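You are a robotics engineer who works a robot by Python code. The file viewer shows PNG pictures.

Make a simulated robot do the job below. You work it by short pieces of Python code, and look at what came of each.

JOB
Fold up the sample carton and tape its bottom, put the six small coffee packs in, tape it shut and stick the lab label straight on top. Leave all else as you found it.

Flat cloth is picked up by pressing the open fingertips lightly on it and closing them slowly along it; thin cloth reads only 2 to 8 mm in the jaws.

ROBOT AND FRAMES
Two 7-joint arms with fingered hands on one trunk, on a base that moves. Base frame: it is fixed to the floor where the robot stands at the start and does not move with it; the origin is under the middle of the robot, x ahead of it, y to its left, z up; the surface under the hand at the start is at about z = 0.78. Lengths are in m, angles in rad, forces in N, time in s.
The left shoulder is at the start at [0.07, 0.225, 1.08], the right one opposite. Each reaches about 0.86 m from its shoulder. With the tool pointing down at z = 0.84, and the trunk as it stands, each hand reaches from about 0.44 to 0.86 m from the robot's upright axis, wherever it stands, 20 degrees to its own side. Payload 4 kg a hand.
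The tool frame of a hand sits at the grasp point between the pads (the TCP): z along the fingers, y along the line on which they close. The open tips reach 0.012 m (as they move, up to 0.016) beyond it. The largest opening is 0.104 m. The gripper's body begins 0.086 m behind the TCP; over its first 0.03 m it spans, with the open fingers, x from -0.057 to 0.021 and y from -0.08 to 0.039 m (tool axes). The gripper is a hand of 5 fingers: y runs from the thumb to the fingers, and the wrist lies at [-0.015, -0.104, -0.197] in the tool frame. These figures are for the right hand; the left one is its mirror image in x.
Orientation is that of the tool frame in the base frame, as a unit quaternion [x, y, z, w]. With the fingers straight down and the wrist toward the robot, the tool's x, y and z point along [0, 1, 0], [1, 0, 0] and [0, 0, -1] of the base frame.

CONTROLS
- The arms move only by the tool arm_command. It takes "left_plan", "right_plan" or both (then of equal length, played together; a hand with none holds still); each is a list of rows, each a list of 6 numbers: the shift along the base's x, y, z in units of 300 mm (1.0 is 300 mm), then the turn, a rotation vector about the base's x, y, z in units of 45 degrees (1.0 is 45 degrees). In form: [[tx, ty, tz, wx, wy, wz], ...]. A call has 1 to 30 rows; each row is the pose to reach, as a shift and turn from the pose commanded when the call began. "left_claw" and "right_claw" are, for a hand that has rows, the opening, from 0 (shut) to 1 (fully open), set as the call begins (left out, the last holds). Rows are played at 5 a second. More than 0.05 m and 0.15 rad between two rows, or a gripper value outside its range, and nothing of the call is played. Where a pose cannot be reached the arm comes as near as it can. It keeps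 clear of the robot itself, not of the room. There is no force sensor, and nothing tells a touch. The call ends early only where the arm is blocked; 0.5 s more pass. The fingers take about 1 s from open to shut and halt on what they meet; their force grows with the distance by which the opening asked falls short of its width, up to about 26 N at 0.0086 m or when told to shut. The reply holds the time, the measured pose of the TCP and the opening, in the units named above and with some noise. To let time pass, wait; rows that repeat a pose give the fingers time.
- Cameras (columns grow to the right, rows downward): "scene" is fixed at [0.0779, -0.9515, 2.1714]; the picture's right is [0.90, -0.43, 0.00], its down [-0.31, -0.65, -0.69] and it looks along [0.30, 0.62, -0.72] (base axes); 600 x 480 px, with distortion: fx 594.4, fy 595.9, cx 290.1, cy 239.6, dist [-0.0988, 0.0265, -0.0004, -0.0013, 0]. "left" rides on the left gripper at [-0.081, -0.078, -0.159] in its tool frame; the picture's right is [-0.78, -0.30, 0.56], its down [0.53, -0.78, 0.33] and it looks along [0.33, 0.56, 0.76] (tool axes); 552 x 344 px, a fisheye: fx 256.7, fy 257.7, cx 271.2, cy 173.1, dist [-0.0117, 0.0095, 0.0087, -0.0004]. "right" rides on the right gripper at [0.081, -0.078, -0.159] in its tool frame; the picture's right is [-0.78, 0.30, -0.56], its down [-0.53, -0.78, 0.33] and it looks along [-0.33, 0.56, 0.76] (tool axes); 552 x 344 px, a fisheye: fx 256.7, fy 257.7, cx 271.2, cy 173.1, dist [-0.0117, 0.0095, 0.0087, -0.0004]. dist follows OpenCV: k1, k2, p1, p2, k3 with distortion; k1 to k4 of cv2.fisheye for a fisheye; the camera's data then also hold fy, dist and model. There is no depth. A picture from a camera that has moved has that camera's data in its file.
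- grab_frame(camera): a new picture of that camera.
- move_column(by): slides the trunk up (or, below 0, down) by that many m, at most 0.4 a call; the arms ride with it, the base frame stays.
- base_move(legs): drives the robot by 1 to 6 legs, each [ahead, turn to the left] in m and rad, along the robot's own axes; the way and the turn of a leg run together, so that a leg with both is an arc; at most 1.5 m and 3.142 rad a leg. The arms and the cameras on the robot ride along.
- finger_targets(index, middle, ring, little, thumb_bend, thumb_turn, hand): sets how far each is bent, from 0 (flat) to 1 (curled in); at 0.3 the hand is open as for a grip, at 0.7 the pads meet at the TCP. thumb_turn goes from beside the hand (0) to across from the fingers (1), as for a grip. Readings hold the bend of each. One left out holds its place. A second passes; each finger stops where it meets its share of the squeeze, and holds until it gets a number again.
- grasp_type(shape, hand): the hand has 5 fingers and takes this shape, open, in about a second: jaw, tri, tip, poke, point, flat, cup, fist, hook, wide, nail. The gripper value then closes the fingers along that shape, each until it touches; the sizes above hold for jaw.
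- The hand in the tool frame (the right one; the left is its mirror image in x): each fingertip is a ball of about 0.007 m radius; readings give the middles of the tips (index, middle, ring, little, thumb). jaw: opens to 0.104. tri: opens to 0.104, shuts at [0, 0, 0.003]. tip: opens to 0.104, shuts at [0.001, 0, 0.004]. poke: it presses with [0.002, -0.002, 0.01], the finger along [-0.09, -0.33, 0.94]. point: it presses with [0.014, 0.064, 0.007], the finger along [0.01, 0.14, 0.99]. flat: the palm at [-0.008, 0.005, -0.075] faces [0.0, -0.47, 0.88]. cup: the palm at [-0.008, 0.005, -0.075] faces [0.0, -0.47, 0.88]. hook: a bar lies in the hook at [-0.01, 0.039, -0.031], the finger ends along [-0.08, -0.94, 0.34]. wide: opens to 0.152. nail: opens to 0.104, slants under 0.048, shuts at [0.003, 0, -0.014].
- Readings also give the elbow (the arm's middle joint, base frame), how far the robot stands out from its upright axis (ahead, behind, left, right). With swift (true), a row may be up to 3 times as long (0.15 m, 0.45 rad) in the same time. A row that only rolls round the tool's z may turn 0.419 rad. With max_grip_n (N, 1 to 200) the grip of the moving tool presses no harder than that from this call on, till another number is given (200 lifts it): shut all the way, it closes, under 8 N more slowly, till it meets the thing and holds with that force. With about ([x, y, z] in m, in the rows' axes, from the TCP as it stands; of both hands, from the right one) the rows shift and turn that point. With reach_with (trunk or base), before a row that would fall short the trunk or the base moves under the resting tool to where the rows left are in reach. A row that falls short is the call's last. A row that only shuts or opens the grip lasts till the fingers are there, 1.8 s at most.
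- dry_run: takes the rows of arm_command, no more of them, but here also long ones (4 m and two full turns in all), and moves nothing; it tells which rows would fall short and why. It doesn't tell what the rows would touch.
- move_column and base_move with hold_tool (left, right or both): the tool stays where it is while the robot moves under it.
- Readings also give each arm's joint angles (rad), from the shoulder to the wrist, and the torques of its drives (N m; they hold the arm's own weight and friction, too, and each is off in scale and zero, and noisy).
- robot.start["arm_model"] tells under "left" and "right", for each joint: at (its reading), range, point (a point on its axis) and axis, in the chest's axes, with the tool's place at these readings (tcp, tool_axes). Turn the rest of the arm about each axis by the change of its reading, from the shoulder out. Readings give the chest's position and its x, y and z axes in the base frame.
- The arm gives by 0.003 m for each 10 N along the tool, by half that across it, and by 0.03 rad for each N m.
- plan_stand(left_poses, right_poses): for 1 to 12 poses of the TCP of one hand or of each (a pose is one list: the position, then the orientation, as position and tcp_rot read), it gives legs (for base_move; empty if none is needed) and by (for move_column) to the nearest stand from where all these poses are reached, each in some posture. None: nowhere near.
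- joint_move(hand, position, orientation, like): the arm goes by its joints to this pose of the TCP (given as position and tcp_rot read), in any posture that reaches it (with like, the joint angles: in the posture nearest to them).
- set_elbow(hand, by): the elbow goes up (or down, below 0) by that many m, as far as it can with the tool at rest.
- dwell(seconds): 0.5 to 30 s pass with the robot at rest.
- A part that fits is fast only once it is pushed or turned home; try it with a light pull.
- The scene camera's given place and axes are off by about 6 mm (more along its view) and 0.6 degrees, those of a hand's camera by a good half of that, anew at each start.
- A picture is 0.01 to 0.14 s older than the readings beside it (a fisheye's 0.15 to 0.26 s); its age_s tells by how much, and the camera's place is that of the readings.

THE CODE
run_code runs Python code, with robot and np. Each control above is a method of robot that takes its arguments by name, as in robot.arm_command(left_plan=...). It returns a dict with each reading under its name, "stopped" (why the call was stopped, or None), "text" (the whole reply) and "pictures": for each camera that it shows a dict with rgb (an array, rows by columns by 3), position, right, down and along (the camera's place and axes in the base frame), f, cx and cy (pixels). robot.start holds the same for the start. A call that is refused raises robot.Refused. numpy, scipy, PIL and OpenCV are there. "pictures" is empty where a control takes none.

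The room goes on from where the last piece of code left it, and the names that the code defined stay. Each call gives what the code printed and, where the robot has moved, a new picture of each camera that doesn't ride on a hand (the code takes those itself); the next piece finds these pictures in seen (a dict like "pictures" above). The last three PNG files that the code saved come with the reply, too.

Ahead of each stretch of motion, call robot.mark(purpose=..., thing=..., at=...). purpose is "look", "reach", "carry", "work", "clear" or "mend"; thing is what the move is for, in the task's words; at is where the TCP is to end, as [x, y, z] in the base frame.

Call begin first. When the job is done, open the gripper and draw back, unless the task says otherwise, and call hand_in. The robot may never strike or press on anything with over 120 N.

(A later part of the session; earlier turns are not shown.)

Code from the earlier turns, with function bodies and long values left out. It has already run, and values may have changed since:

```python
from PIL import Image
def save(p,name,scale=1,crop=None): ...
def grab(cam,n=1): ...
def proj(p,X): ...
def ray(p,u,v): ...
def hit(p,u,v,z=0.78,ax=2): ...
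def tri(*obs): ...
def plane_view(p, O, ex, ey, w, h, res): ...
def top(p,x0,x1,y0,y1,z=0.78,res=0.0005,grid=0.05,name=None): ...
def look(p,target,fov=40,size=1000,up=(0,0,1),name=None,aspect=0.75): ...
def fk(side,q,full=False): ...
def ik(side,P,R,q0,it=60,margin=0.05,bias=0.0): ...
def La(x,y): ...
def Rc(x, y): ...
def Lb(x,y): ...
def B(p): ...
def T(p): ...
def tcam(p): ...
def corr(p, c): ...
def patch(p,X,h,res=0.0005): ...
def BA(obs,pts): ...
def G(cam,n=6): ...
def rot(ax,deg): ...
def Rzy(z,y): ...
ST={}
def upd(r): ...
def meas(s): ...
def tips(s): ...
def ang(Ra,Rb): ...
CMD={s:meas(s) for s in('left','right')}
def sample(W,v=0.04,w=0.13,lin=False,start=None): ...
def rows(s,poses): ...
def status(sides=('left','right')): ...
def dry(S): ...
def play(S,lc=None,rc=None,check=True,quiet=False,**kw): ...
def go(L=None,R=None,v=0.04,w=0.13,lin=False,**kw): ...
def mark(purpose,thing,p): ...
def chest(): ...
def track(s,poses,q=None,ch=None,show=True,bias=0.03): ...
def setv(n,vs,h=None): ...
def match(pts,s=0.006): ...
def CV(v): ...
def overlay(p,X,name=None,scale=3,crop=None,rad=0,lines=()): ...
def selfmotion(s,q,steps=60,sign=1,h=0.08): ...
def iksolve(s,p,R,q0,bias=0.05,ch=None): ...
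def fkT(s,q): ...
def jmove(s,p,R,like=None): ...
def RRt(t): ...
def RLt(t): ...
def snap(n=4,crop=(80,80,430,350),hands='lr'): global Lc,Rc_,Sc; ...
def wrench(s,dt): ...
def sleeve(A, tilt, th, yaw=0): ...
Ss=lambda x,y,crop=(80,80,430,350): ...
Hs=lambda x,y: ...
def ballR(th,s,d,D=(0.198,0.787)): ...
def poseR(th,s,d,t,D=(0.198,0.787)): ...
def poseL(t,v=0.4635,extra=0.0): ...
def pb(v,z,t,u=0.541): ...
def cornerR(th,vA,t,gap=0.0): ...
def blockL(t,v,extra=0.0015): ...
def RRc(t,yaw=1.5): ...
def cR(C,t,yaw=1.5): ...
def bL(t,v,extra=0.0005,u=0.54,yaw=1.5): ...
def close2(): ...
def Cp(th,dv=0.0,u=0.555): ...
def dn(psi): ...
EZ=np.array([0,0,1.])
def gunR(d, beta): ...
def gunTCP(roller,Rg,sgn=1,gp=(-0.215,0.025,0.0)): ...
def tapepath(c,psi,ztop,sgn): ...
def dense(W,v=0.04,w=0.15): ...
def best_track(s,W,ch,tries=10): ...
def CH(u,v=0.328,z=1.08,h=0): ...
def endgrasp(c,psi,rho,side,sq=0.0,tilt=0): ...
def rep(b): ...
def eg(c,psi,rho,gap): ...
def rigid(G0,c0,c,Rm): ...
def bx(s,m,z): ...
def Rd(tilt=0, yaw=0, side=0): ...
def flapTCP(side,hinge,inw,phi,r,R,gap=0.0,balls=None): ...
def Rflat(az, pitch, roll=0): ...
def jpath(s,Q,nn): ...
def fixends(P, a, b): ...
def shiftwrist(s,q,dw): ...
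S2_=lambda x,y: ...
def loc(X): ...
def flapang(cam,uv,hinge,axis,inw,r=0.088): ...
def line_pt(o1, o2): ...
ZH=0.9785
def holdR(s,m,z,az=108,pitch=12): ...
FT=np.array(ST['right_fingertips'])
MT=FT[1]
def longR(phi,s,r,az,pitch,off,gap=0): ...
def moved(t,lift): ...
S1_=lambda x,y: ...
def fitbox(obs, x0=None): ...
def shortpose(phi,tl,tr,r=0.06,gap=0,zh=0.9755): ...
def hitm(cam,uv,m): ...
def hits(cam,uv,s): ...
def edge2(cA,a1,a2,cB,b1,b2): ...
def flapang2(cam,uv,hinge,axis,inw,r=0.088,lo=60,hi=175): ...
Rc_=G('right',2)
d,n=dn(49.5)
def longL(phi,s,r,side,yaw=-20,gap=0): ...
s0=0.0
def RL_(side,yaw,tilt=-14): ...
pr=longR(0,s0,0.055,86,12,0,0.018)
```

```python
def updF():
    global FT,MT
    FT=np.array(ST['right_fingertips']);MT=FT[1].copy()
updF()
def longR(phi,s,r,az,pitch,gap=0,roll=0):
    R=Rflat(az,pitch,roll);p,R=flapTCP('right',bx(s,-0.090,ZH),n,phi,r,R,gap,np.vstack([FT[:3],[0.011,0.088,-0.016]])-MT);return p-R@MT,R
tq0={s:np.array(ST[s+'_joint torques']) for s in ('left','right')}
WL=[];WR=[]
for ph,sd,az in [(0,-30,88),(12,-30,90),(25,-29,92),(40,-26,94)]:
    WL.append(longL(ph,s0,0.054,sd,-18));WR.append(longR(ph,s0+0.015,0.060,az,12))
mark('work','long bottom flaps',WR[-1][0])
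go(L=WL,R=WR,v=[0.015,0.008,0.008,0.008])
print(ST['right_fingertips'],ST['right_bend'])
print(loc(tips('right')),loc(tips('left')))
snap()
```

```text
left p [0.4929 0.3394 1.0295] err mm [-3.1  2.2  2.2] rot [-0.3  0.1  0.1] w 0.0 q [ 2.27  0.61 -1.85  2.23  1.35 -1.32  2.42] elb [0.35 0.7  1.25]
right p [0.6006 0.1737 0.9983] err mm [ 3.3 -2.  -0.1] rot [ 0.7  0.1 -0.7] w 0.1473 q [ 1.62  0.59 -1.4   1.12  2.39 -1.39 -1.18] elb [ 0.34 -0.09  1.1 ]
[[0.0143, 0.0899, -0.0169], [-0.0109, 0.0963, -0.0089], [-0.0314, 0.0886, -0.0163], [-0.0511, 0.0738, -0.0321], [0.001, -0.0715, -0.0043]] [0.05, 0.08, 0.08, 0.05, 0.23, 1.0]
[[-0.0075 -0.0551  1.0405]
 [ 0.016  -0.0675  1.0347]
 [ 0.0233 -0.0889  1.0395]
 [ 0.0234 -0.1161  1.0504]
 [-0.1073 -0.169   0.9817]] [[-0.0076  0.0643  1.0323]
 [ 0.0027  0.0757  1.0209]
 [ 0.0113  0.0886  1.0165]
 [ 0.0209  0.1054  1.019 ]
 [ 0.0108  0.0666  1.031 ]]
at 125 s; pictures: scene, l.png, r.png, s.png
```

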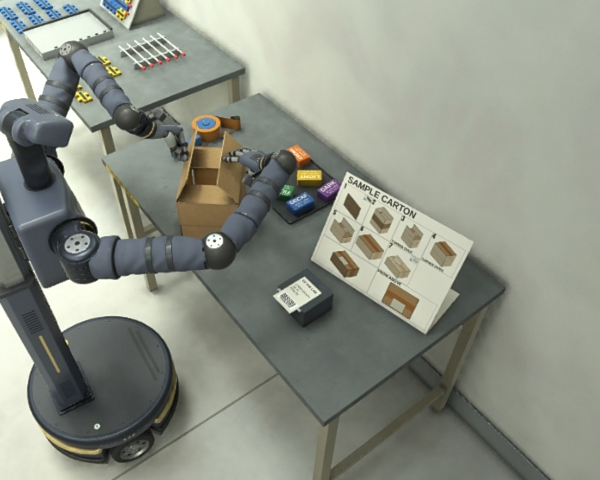

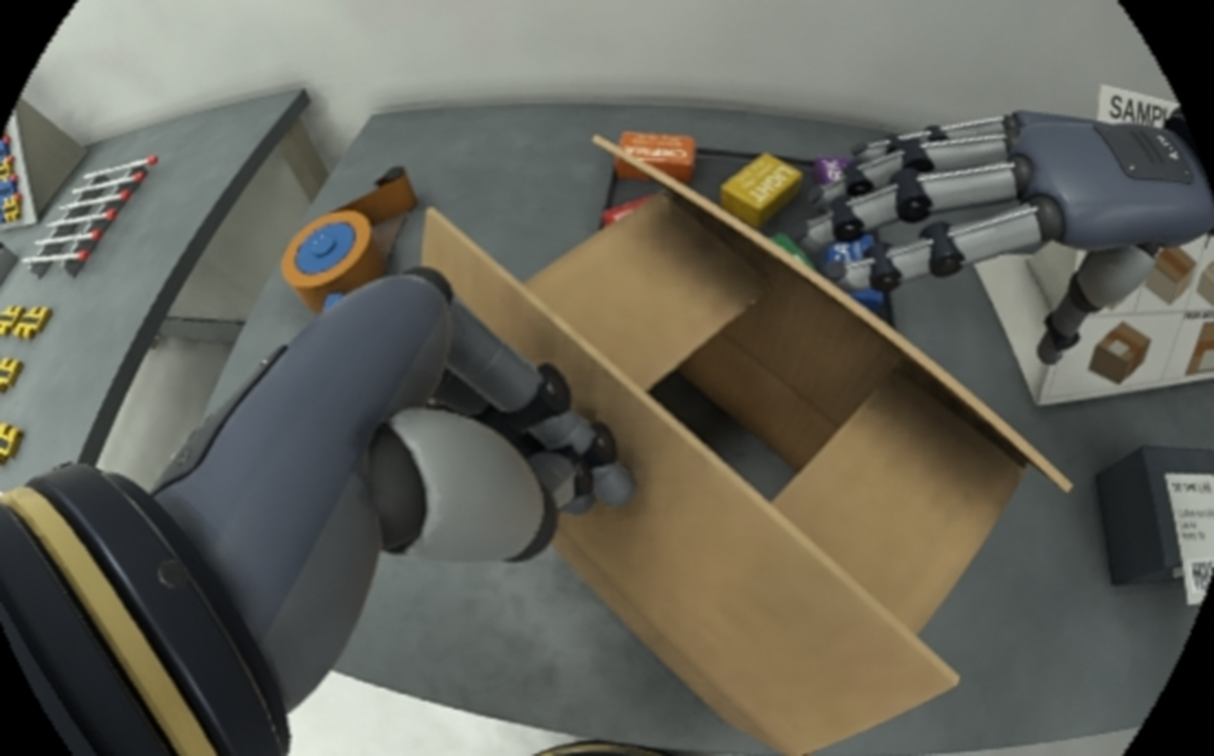

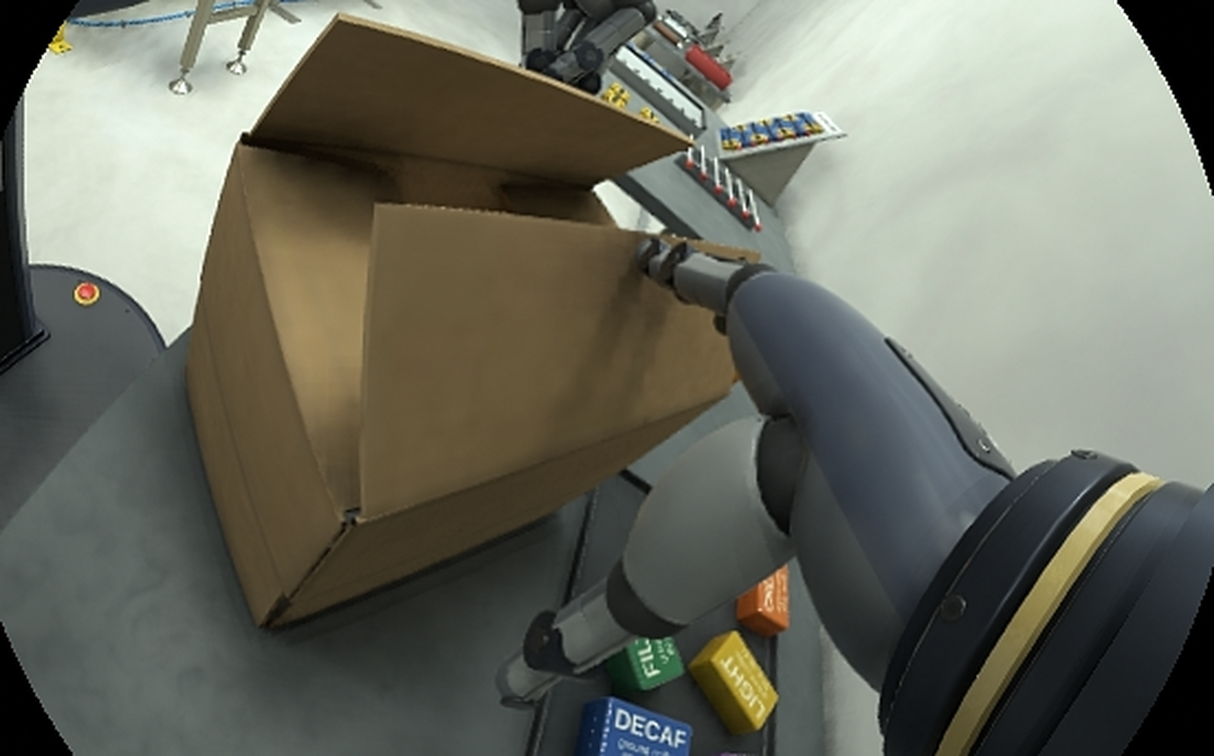

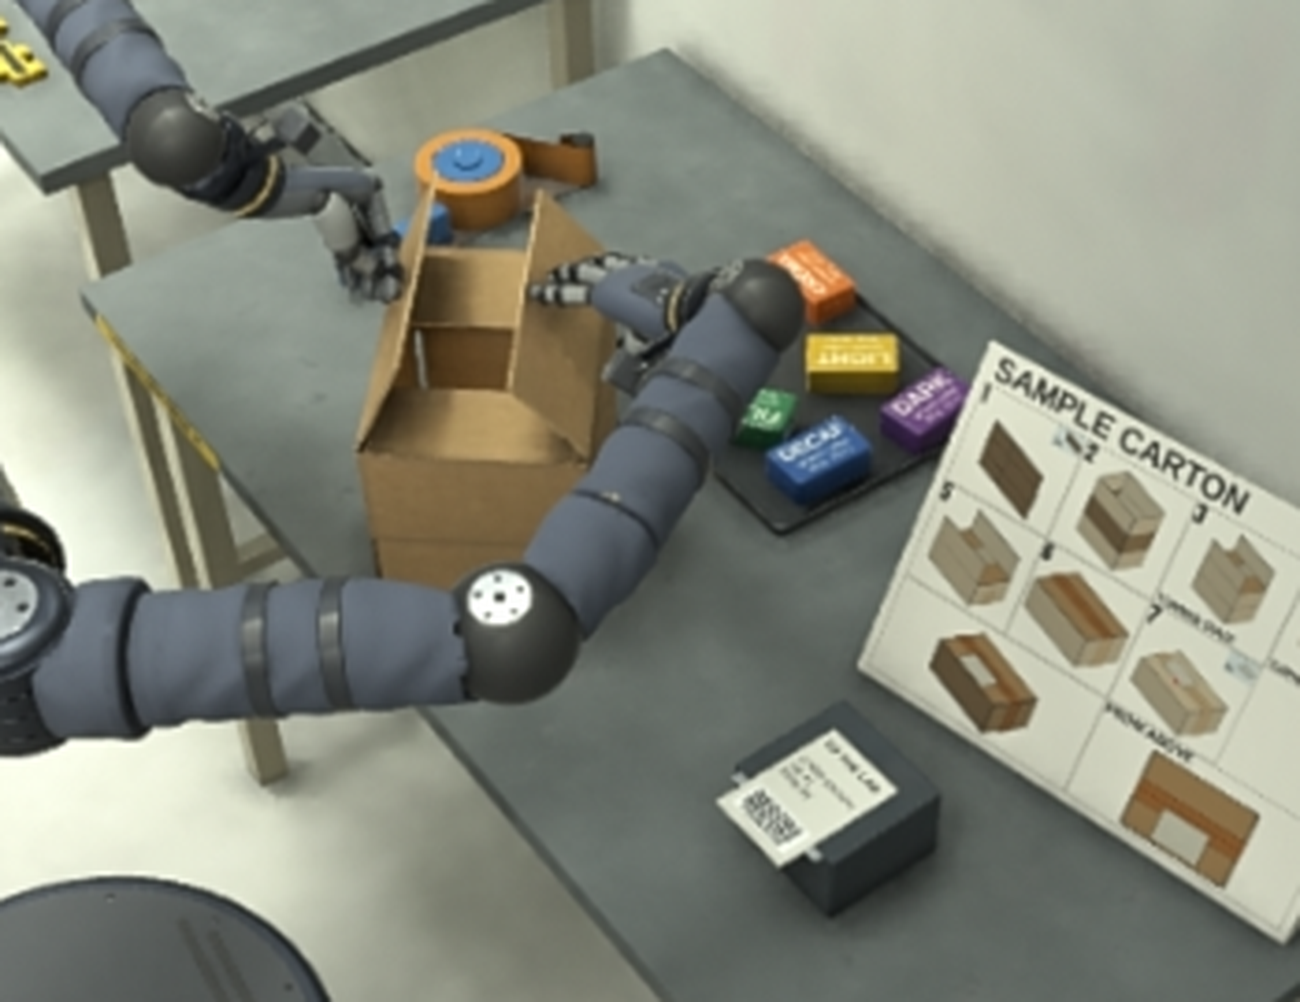

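```python
x=fitbox([(Lc,Hs(668,192),(0.1315,-0.088,0.977)),(Lc,Hs(1026,463),(-0.1315,-0.088,0.977)),(Rc_,Hs(243,140),(-0.1315,0.090,0.977)),(Rc_,Hs(349,518),(-0.1315,-0.090,0.977)),(Rc_,Hs(262,627),(-0.133,-0.090,0.782)),(Rc_,Hs(592,188),(0.1315,0.088,0.977)),
 (Sc,S1_(360,452),(-0.1315,0.090,0.978)),(Sc,S1_(585,462),(-0.1315,-0.090,0.978))])
for nm,o in {'L near':((Lc,*Hs(957,680)),(Rc_,*Hs(338,15))),'L far':((Lc,*Hs(430,209)),(Rc_,*Hs(693,142)),(Sc,*S1_(433,178))),'R near':((Lc,*Hs(1070,488)),(Rc_,*Hs(377,205)),(Sc,*S1_(510,392))),'R far':((Lc,*Hs(596,138)),(Rc_,*Hs(757,251)),(Sc,*S1_(540,192)))}.items():
    X,e=tri(*o);print(nm,loc(X),e)
print(loc(hit(Rc_,*Hs(262,627),0.782)),loc(tri((Lc,*Hs(1026,463)),(Rc_,*Hs(349,518)))[0]),loc(tri((Sc,*S1_(360,452)),(Rc_,*Hs(243,140)))[0]))
for s in tq0: print(s,wrench(s,np.array(ST[s+'_joint torques'])-tq0[s]).round(1))
```

```text
fit [ 0.5501  0.2881 51.7789] res mm [3.  2.9 4.8 5.2 1.2 2.2 3.5 1.8]
L near [-0.1265  0.0419  1.0558] [0.0009, 0.0009]
L far [0.129  0.0532 1.0561] [0.003, 0.0012, 0.004]
R near [-0.129  -0.0481  1.0445] [0.0001, 0.0013, 0.0013]
R far [ 0.1277 -0.0367  1.0449] [0.0013, 0.0008, 0.002]
[-0.1322 -0.1031  0.782 ] [-0.1304 -0.1057  0.9689] [-0.1323  0.0753  0.975 ]
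left [ 1.2 -1.2  0.9]
right [-3.2  5.2 -1.9]
at 125 s; pictures: none, as the robot has not moved
```

```python
bc=np.array([x[0],x[1],0]);d,n=dn(x[2]);updF();ZH=0.9775
def longR(phi,s,r,az,pitch,gap=0,roll=0):
    R=Rflat(az,pitch,roll);p,R=flapTCP('right',bx(s,-0.090,ZH),n,phi,r,R,gap,FT[:3]-MT);return p-R@MT,R
TL=np.array(ST['left_fingertips'])
print(loc(CMD['left'][0]),loc(longL(26,0.002,0.054,-26,-20)[0]),loc(CMD['right'][0]),loc(longR(42,0.014,0.066,94,12)[0]))
WL=[];WR=[]
for phl,phr,sd,az in [(42,48,-25,96),(60,62,-22,99),(76,76,-18,102),(88,87,-15,104)]:
    WL.append(longL(phl,0.002,0.053,sd,-20));WR.append(longR(phr,0.016,0.066,az,12))
mark('work','long bottom flaps',WR[-1][0])
go(L=WL,R=WR,v=0.009)
print(loc(tips('right')),loc(tips('left')))
for s in tq0: print(s,wrench(s,np.array(ST[s+'_joint torques'])-tq0[s]).round(1))
snap()
```

```text
[0.005  0.0729 1.0273] [0.002  0.0756 1.0306] [-0.059  -0.1066  0.9984] [-0.06   -0.1089  1.0008]
left p [0.5204 0.3134 1.0009] err mm [-1.3  0.5  5. ] rot [-0.4  0.   0.1] w 0.0 q [ 2.2   0.44 -1.88  2.    1.47 -1.34  2.28] elb [0.37 0.64 1.25]
right p [0.5911 0.1948 0.957 ] err mm [ 0.6 -0.7  2.8] rot [1.1 0.  0.1] w 0.1558 q [ 1.56  0.5  -1.42  1.04  2.41 -1.48 -1.36] elb [ 0.36 -0.07  1.08]
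[[-0.0096 -0.0128  1.0107]
 [ 0.0225 -0.0295  1.0007]
 [ 0.0256 -0.0459  0.9989]
 [ 0.0296 -0.0728  1.0097]
 [-0.091  -0.1437  0.9382]] [[-0.0032  0.0339  1.002 ]
 [ 0.005   0.0482  0.9952]
 [ 0.014   0.0613  0.992 ]
 [ 0.0242  0.0769  0.9975]
 [ 0.0126  0.037   1.0023]]
left [-2.9  3.9 -1.1]
right [-1.3  0.9 -2.3]
at 127 s; pictures: scene, l.png, r.png, s.png
```

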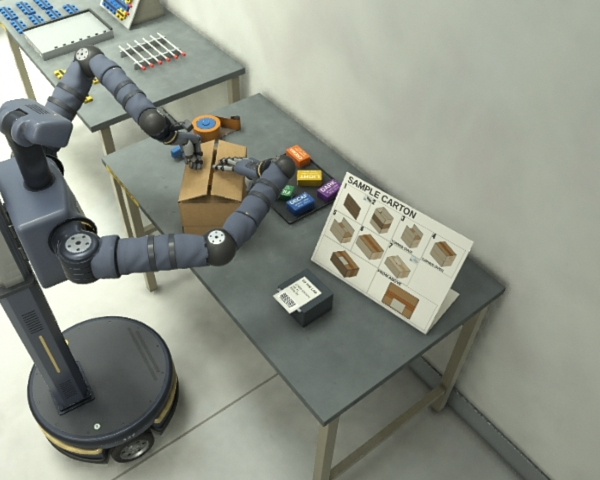

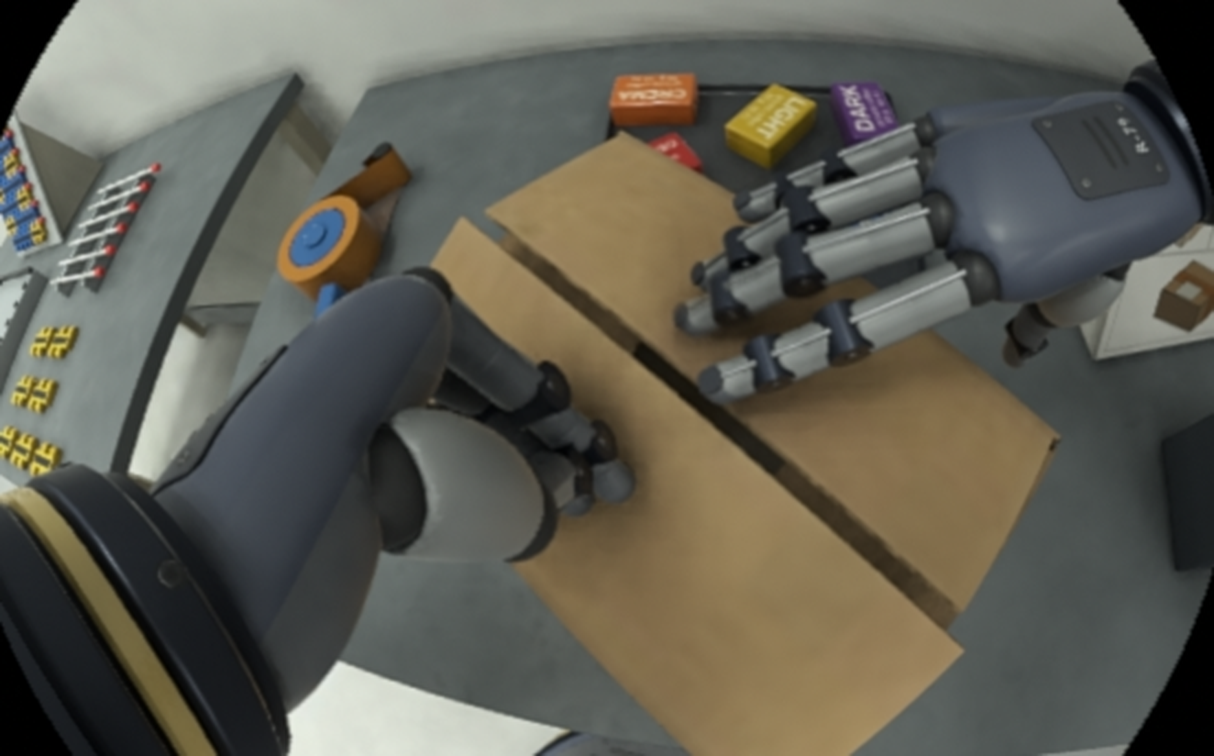

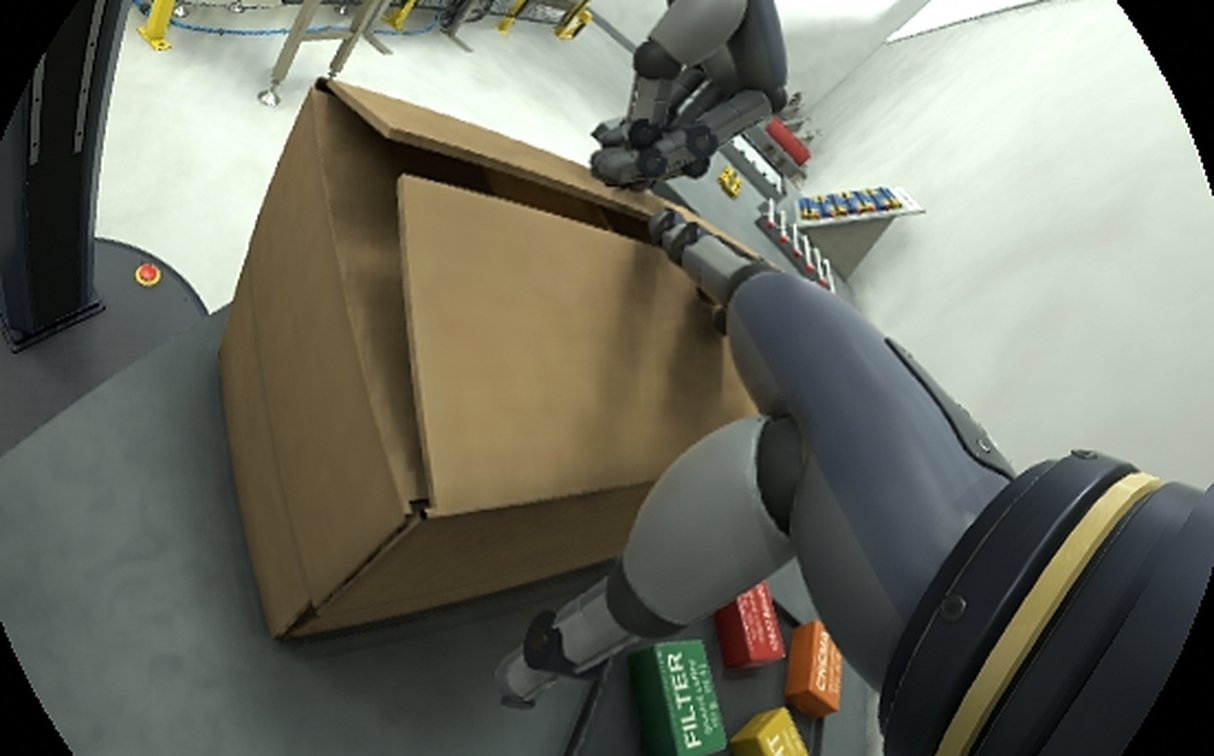

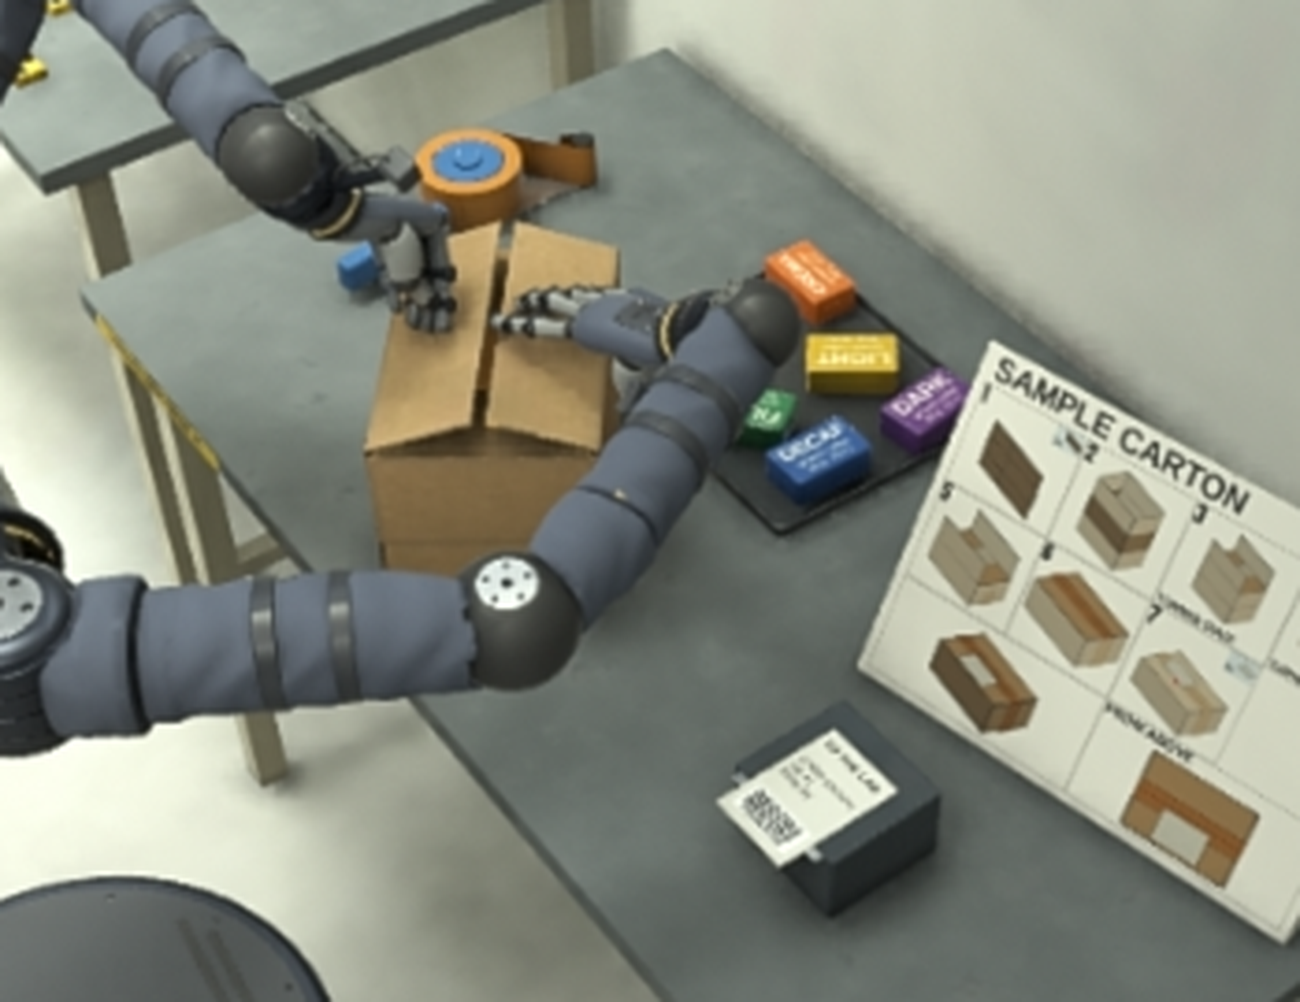

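```python
RLh=RL_(-3,-20,-8)
def tipLpose(s,m,z,R):
    b=TL@R.T;i=b[:,2].argmin();p=bx(s,m,0)-b[0];p[2]=z+0.007-b[:,2].min();return p,R
def holdR(s,m,z,az=104,pitch=12,roll=0):
    R=Rflat(az,pitch,roll);return bx(s,m,z+0.007)-R@MT,R
mark('work','long bottom flaps',holdR(0.018,-0.022,0.977)[0])
go(L=[tipLpose(-0.005,0.034,0.985,RL_(-8,-20,-11)),tipLpose(-0.005,0.033,0.977,RLh)],R=[holdR(0.017,-0.023,0.982),holdR(0.018,-0.022,0.976)],v=0.005,w=0.06)
print(loc(tips('right')),loc(tips('left')),ST['right_bend'])
snap()
```

```text
left p [0.5205 0.312  0.9923] err mm [-1.9 -1.1  3.8] rot [-0.6  0.1  0.2] w 0.0 q [ 2.19  0.3  -1.9   1.83  1.61 -1.5   2.13] elb [0.38 0.6  1.26]
right p [0.5913 0.1988 0.9517] err mm [1.6 0.2 4. ] rot [ 1.1 -0.1 -0.1] w 0.1558 q [ 1.54  0.5  -1.42  1.05  2.4  -1.46 -1.36] elb [ 0.35 -0.07  1.08]
[[-0.0061 -0.0105  1.0053]
 [ 0.0212 -0.0249  0.9916]
 [ 0.0289 -0.0426  0.9923]
 [ 0.0329 -0.0706  1.0044]
 [-0.0878 -0.1413  0.933 ]] [[-0.0052  0.0335  0.9925]
 [ 0.0042  0.0482  0.989 ]
 [ 0.0131  0.0617  0.9894]
 [ 0.0222  0.076   0.9991]
 [ 0.0114  0.0359  0.9943]] [0.0, 0.06, 0.08, 0.05, 0.23, 1.0]
at 129 s; pictures: scene, l.png, r.png, s.png
```

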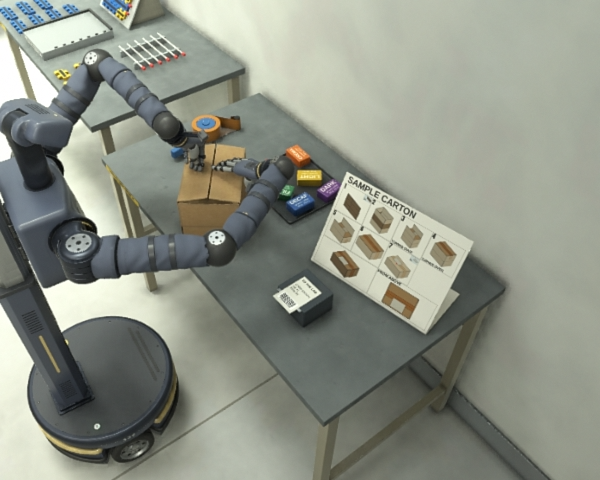

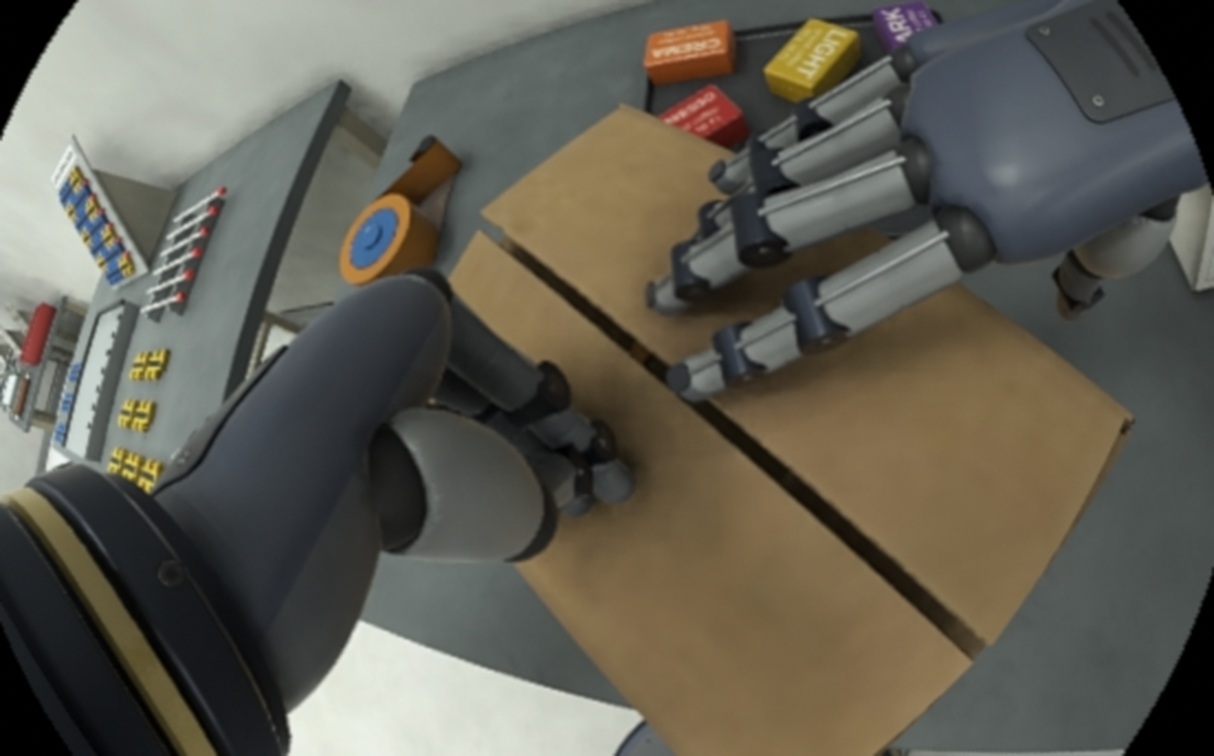

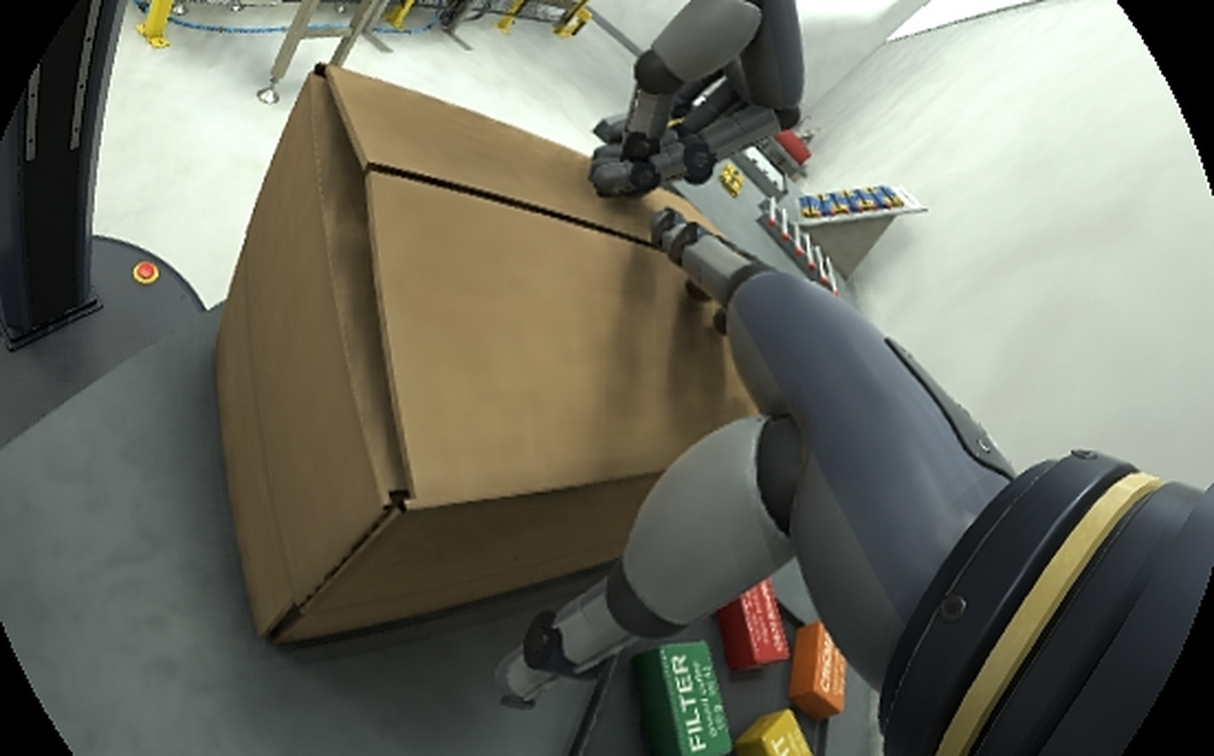

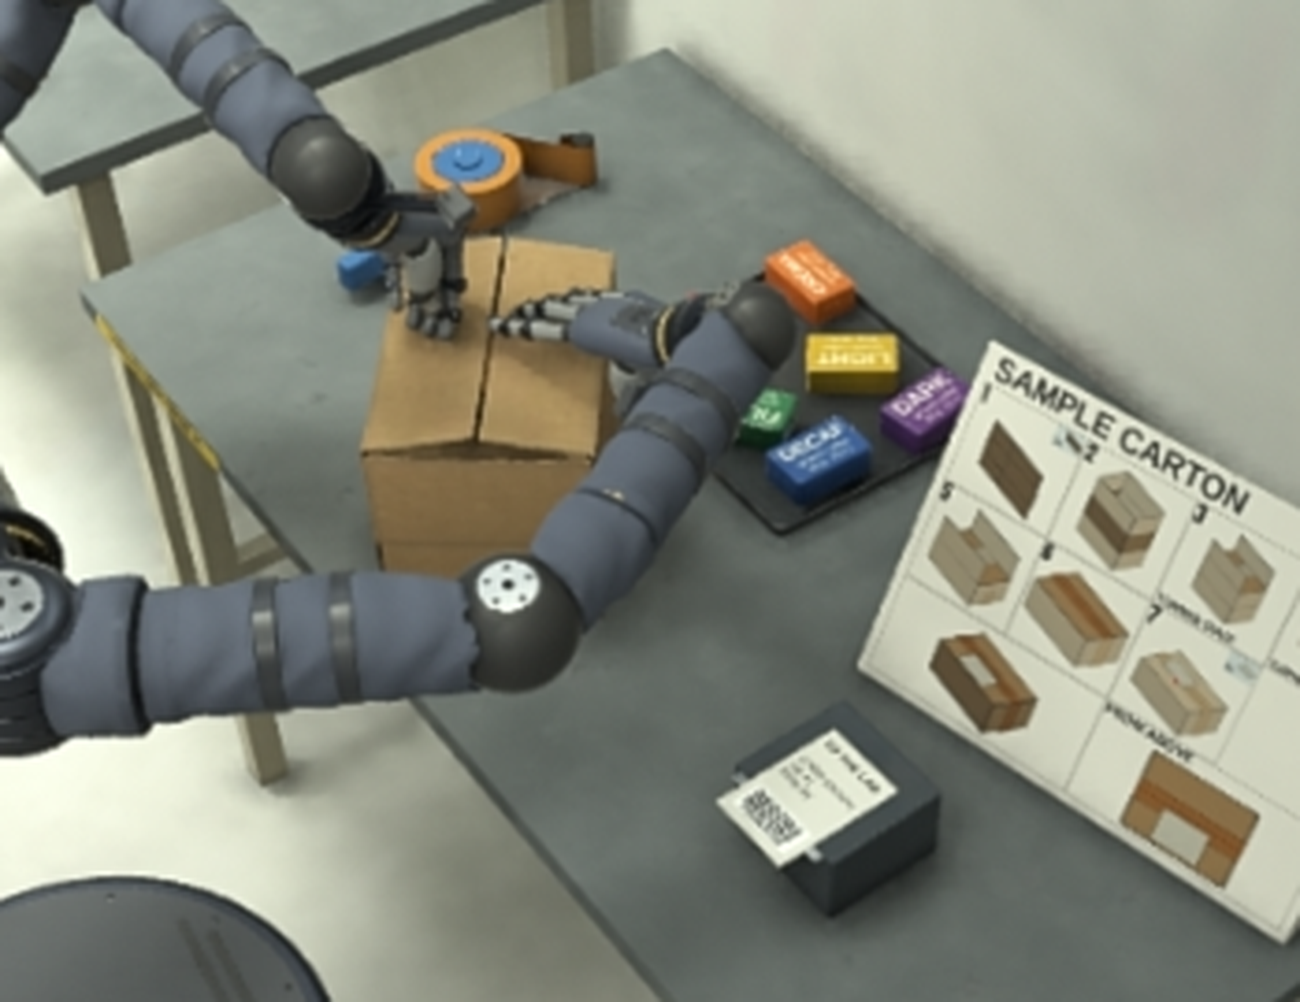

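```python
for nm,o in {'seam near':((Lc,*Hs(979,652)),(Rc_,*Hs(368,168)),(Sc,*S1_(476,441))),'seam far':((Lc,*Hs(481,221)),(Sc,*S1_(504,237))),'near right hinge':((Lc,*Hs(1133,422)),(Rc_,*Hs(408,505)),(Sc,*S1_(594,455))),'near left hinge':((Rc_,*Hs(326,66)),(Sc,*S1_(362,450))),'far right':((Lc,*Hs(620,104)),(Sc,*S1_(613,253)))}.items():
    X,e=tri(*o);print(nm,loc(X),e)
print([loc(hit(Lc,*Hs(*q),0.986)) for q in [(481,221),(640,353),(800,490),(979,652)]])
print([loc(hit(Rc_,*Hs(*q),0.986)) for q in [(368,168),(500,199),(650,243)]])
overlay(Lc,tips('right'),'o.png',2.2,rad=0.007)
```

```text
seam near [-0.1255 -0.0034  0.9902] [0.0006, 0.0012, 0.0011]
seam far [ 0.1194 -0.0004  1.0045] [0.0026, 0.0026]
near right hinge [-0.1266 -0.097   0.9761] [0.0008, 0.0042, 0.004]
near left hinge [-0.1268  0.0878  0.9765] [0.0028, 0.0028]
far right [ 0.1338 -0.0916  0.978 ] [0.0022, 0.0022]
[array([ 0.1463, -0.001 ,  0.986 ]), array([ 0.0286, -0.0019,  0.986 ]), array([-0.0479, -0.003 ,  0.986 ]), array([-0.1262, -0.0039,  0.986 ])]
[array([-0.1241,  0.0019,  0.986 ]), array([-0.0715,  0.004 ,  0.986 ]), array([0.0175, 0.0067, 0.986 ])]
at 129 s; pictures: o.png
```

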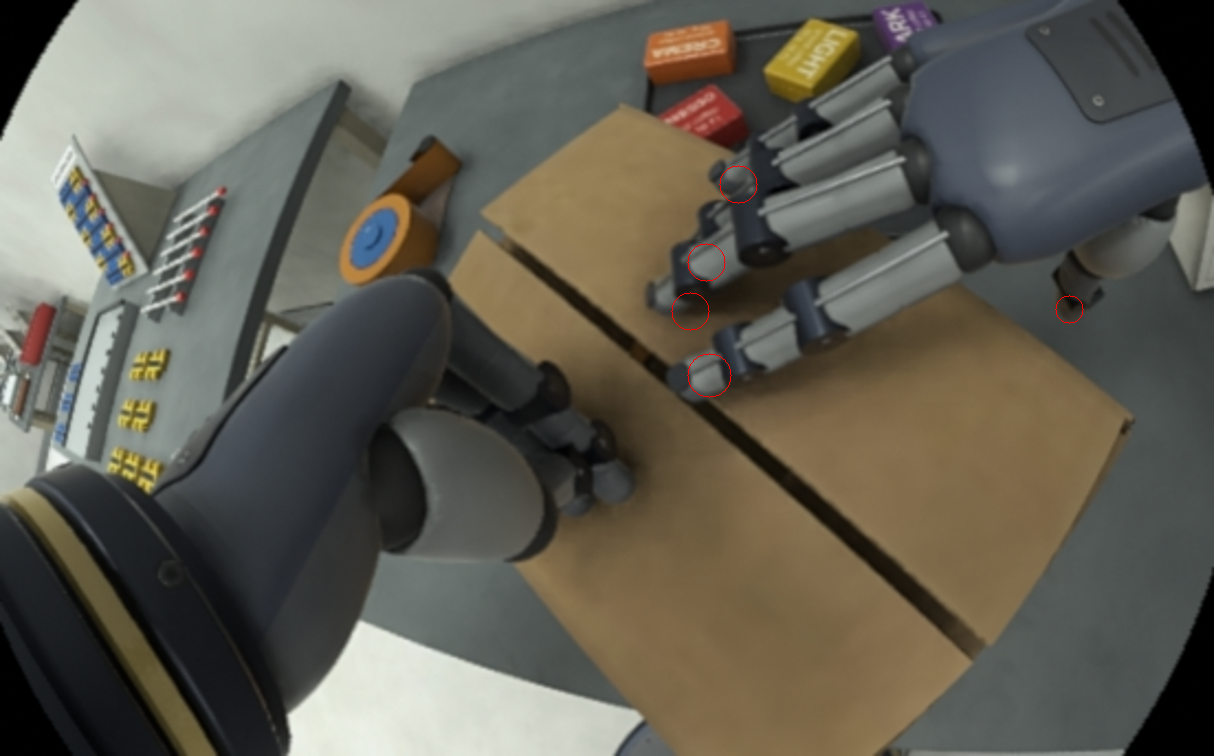

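```python
pL,RLc=CMD['left']
H1=holdR(0.066,0.0095,0.975,106)
mark('work','long bottom flaps',H1[0])
go(L=[(pL-0.003*EZ,RLc),(pL-0.003*EZ,RLc)],R=[holdR(0.028,-0.017,0.977,104),H1],v=0.008,w=0.06)
print(loc(tips('right')),loc(tips('left')),ST['right_bend'])
snap()
```

```text
left p [0.5211 0.3133 0.9893] err mm [-1.3  0.2  3.8] rot [-0.2  0.1  0.3] w 0.0 q [ 2.18  0.3  -1.91  1.84  1.6  -1.49  2.14] elb [0.39 0.6  1.26]
right p [0.5976 0.255  0.9486] err mm [-0.1 -1.3  1.9] rot [ 1.   0.  -0.2] w 0.1558 q [ 1.53  0.36 -1.41  0.97  2.38 -1.44 -1.35] elb [ 0.38 -0.03  1.08]
[[ 0.0394  0.0205  1.0022]
 [ 0.061   0.0035  0.98  ]
 [ 0.0755 -0.0104  0.989 ]
 [ 0.0804 -0.0383  1.0012]
 [-0.038  -0.1129  0.9299]] [[-0.0027  0.0335  0.9896]
 [ 0.0056  0.0486  0.9861]
 [ 0.0145  0.0621  0.9866]
 [ 0.0236  0.0764  0.9964]
 [ 0.0128  0.0363  0.9914]] [0.0, 0.12, 0.08, 0.05, 0.23, 1.0]
at 131 s; pictures: scene, l.png, r.png, s.png
```

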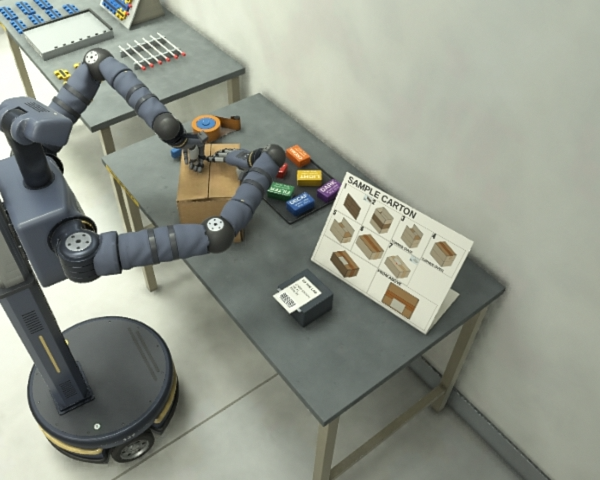

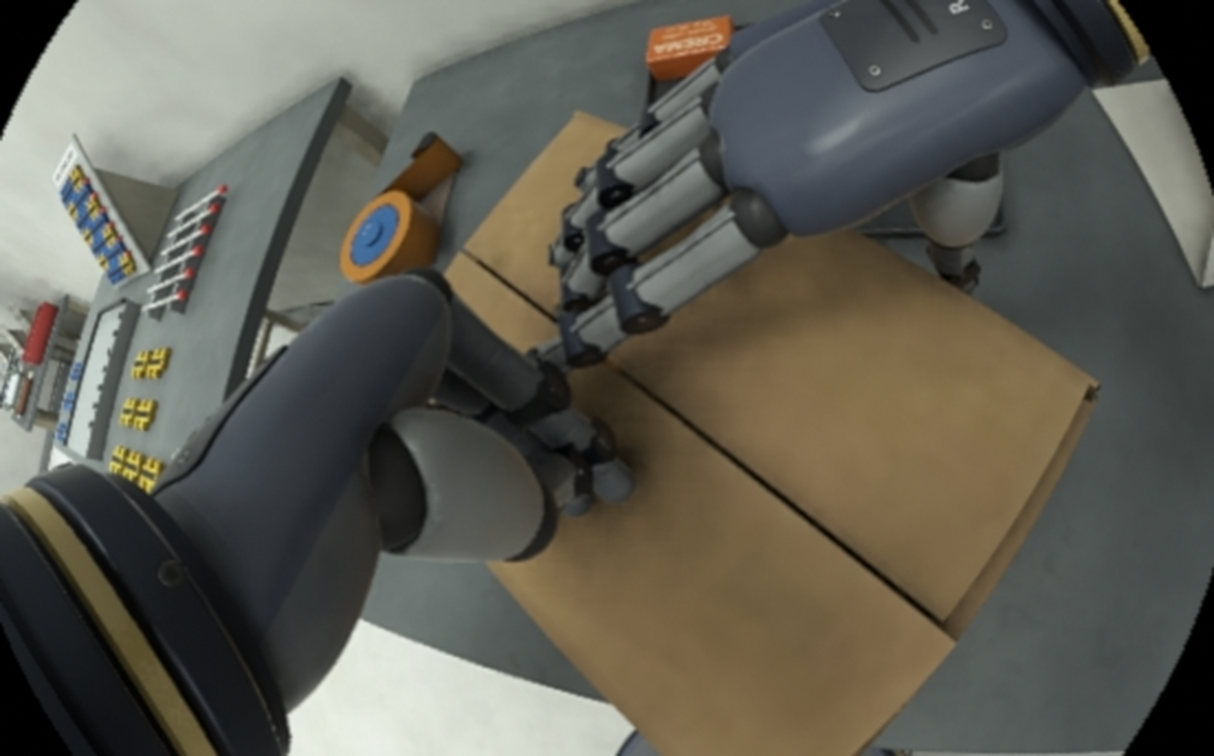

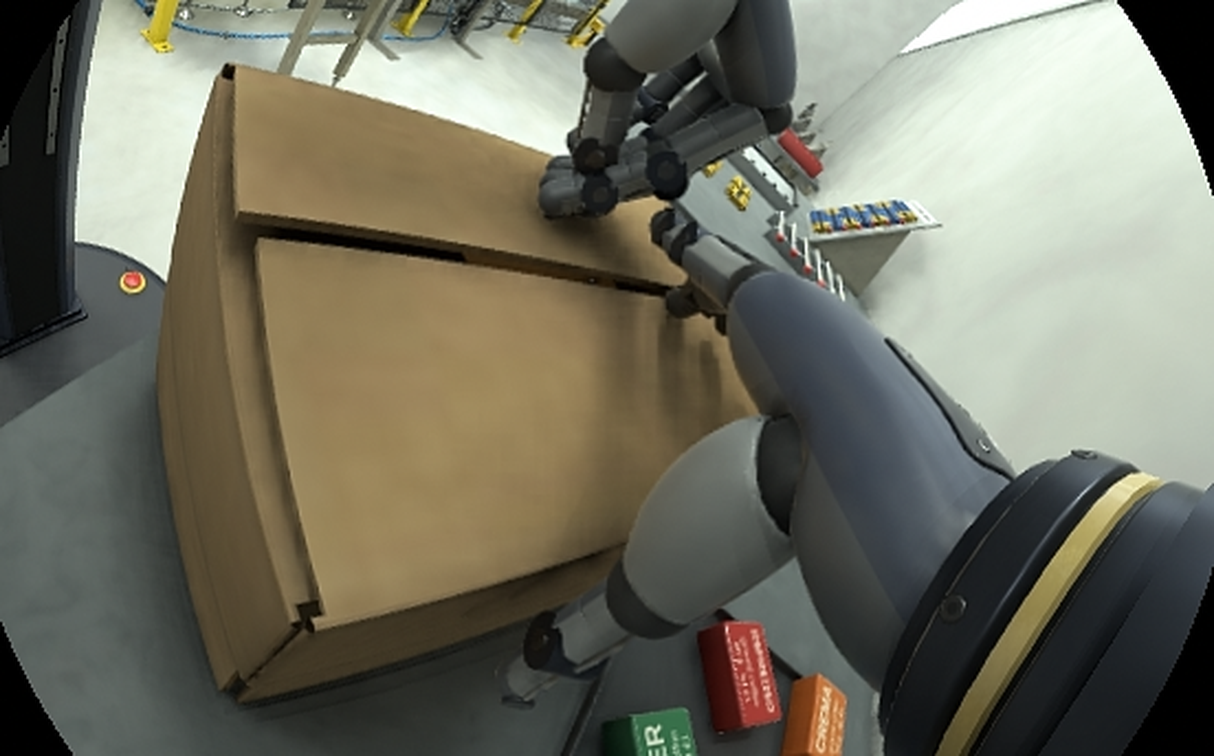

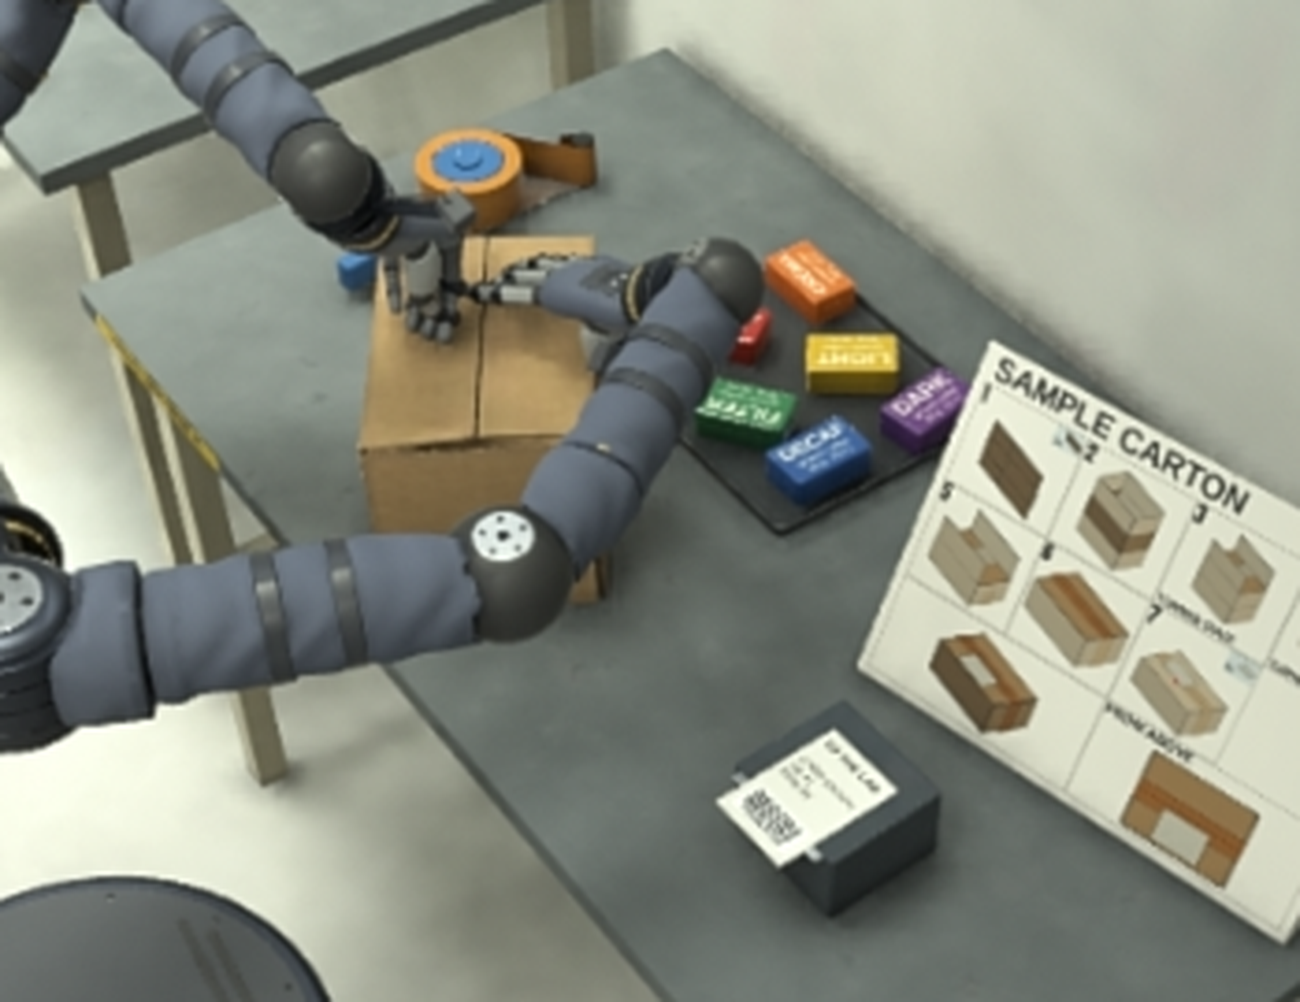

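```python
for nm,o in {'seam near L flap':((Lc,*Hs(953,638)),(Rc_,*Hs(237,213)),(Sc,*S1_(475,437))),'seam near R flap':((Lc,*Hs(945,620)),(Rc_,*Hs(259,238))),'seam far':((Lc,*Hs(463,250)),(Sc,*S1_(486,237))),'near right hinge':((Lc,*Hs(1093,380)),(Rc_,*Hs(322,622))),'near left hinge':((Rc_,*Hs(236,66)),(Sc,*S1_(360,445))),'far right':((Lc,*Hs(578,112)),(Sc,*S1_(594,237)))}.items():
    X,e=tri(*o);print(nm,loc(X),e)
print([loc(hit(Lc,*Hs(*q),0.981)) for q in [(463,252),(557,322),(700,438),(953,638),(1093,380),(578,112),(1098,398)]])
print([loc(hit(Rc_,*Hs(*q),0.980)) for q in [(237,213),(460,252),(665,286),(236,66),(322,622),(305,625),(222,72)]])
print(loc(hit(Rc_,*Hs(238,702),0.782)))
a=top(Sc,0.38,0.74,0.10,0.48,0.979,0.0006,0.05);b=top(Lc,0.38,0.74,0.10,0.48,0.979,0.0006,0.05)
Image.fromarray(np.hstack([a,b])).save('o.png')
```

```text
seam near L flap [-0.1156  0.0001  0.9835] [0.0015, 0.0028, 0.0023]
seam near R flap [-0.1102 -0.0011  0.9753] [0.0002, 0.0002]
seam far [0.1393 0.0187 0.9866] [0.0011, 0.0011]
near right hinge [-0.1044 -0.0964  0.9705] [0.0002, 0.0002]
near left hinge [-0.1224  0.0893  0.9775] [0.0031, 0.0031]
far right [ 0.1525 -0.0734  0.9791] [0.0012, 0.0012]
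[array([0.1468, 0.0197, 0.981 ]), array([0.0713, 0.0137, 0.981 ]), array([-0.008 ,  0.0094,  0.981 ]), array([-0.1153,  0.0014,  0.981 ]), array([-0.1029, -0.091 ,  0.981 ]), array([ 0.1521, -0.0731,  0.981 ]), array([-0.1076, -0.087 ,  0.981 ])]
[array([-0.1175,  0.0017,  0.98  ]), array([-0.0472,  0.0037,  0.98  ]), array([0.0644, 0.0149, 0.98  ]), array([-0.1248,  0.079 ,  0.98  ]), array([-0.107 , -0.0981,  0.98  ]), array([-0.1103, -0.0982,  0.98  ]), array([-0.1292,  0.0722,  0.98  ])]
[-0.1036 -0.0987  0.782 ]
at 131 s; pictures: o.png
```

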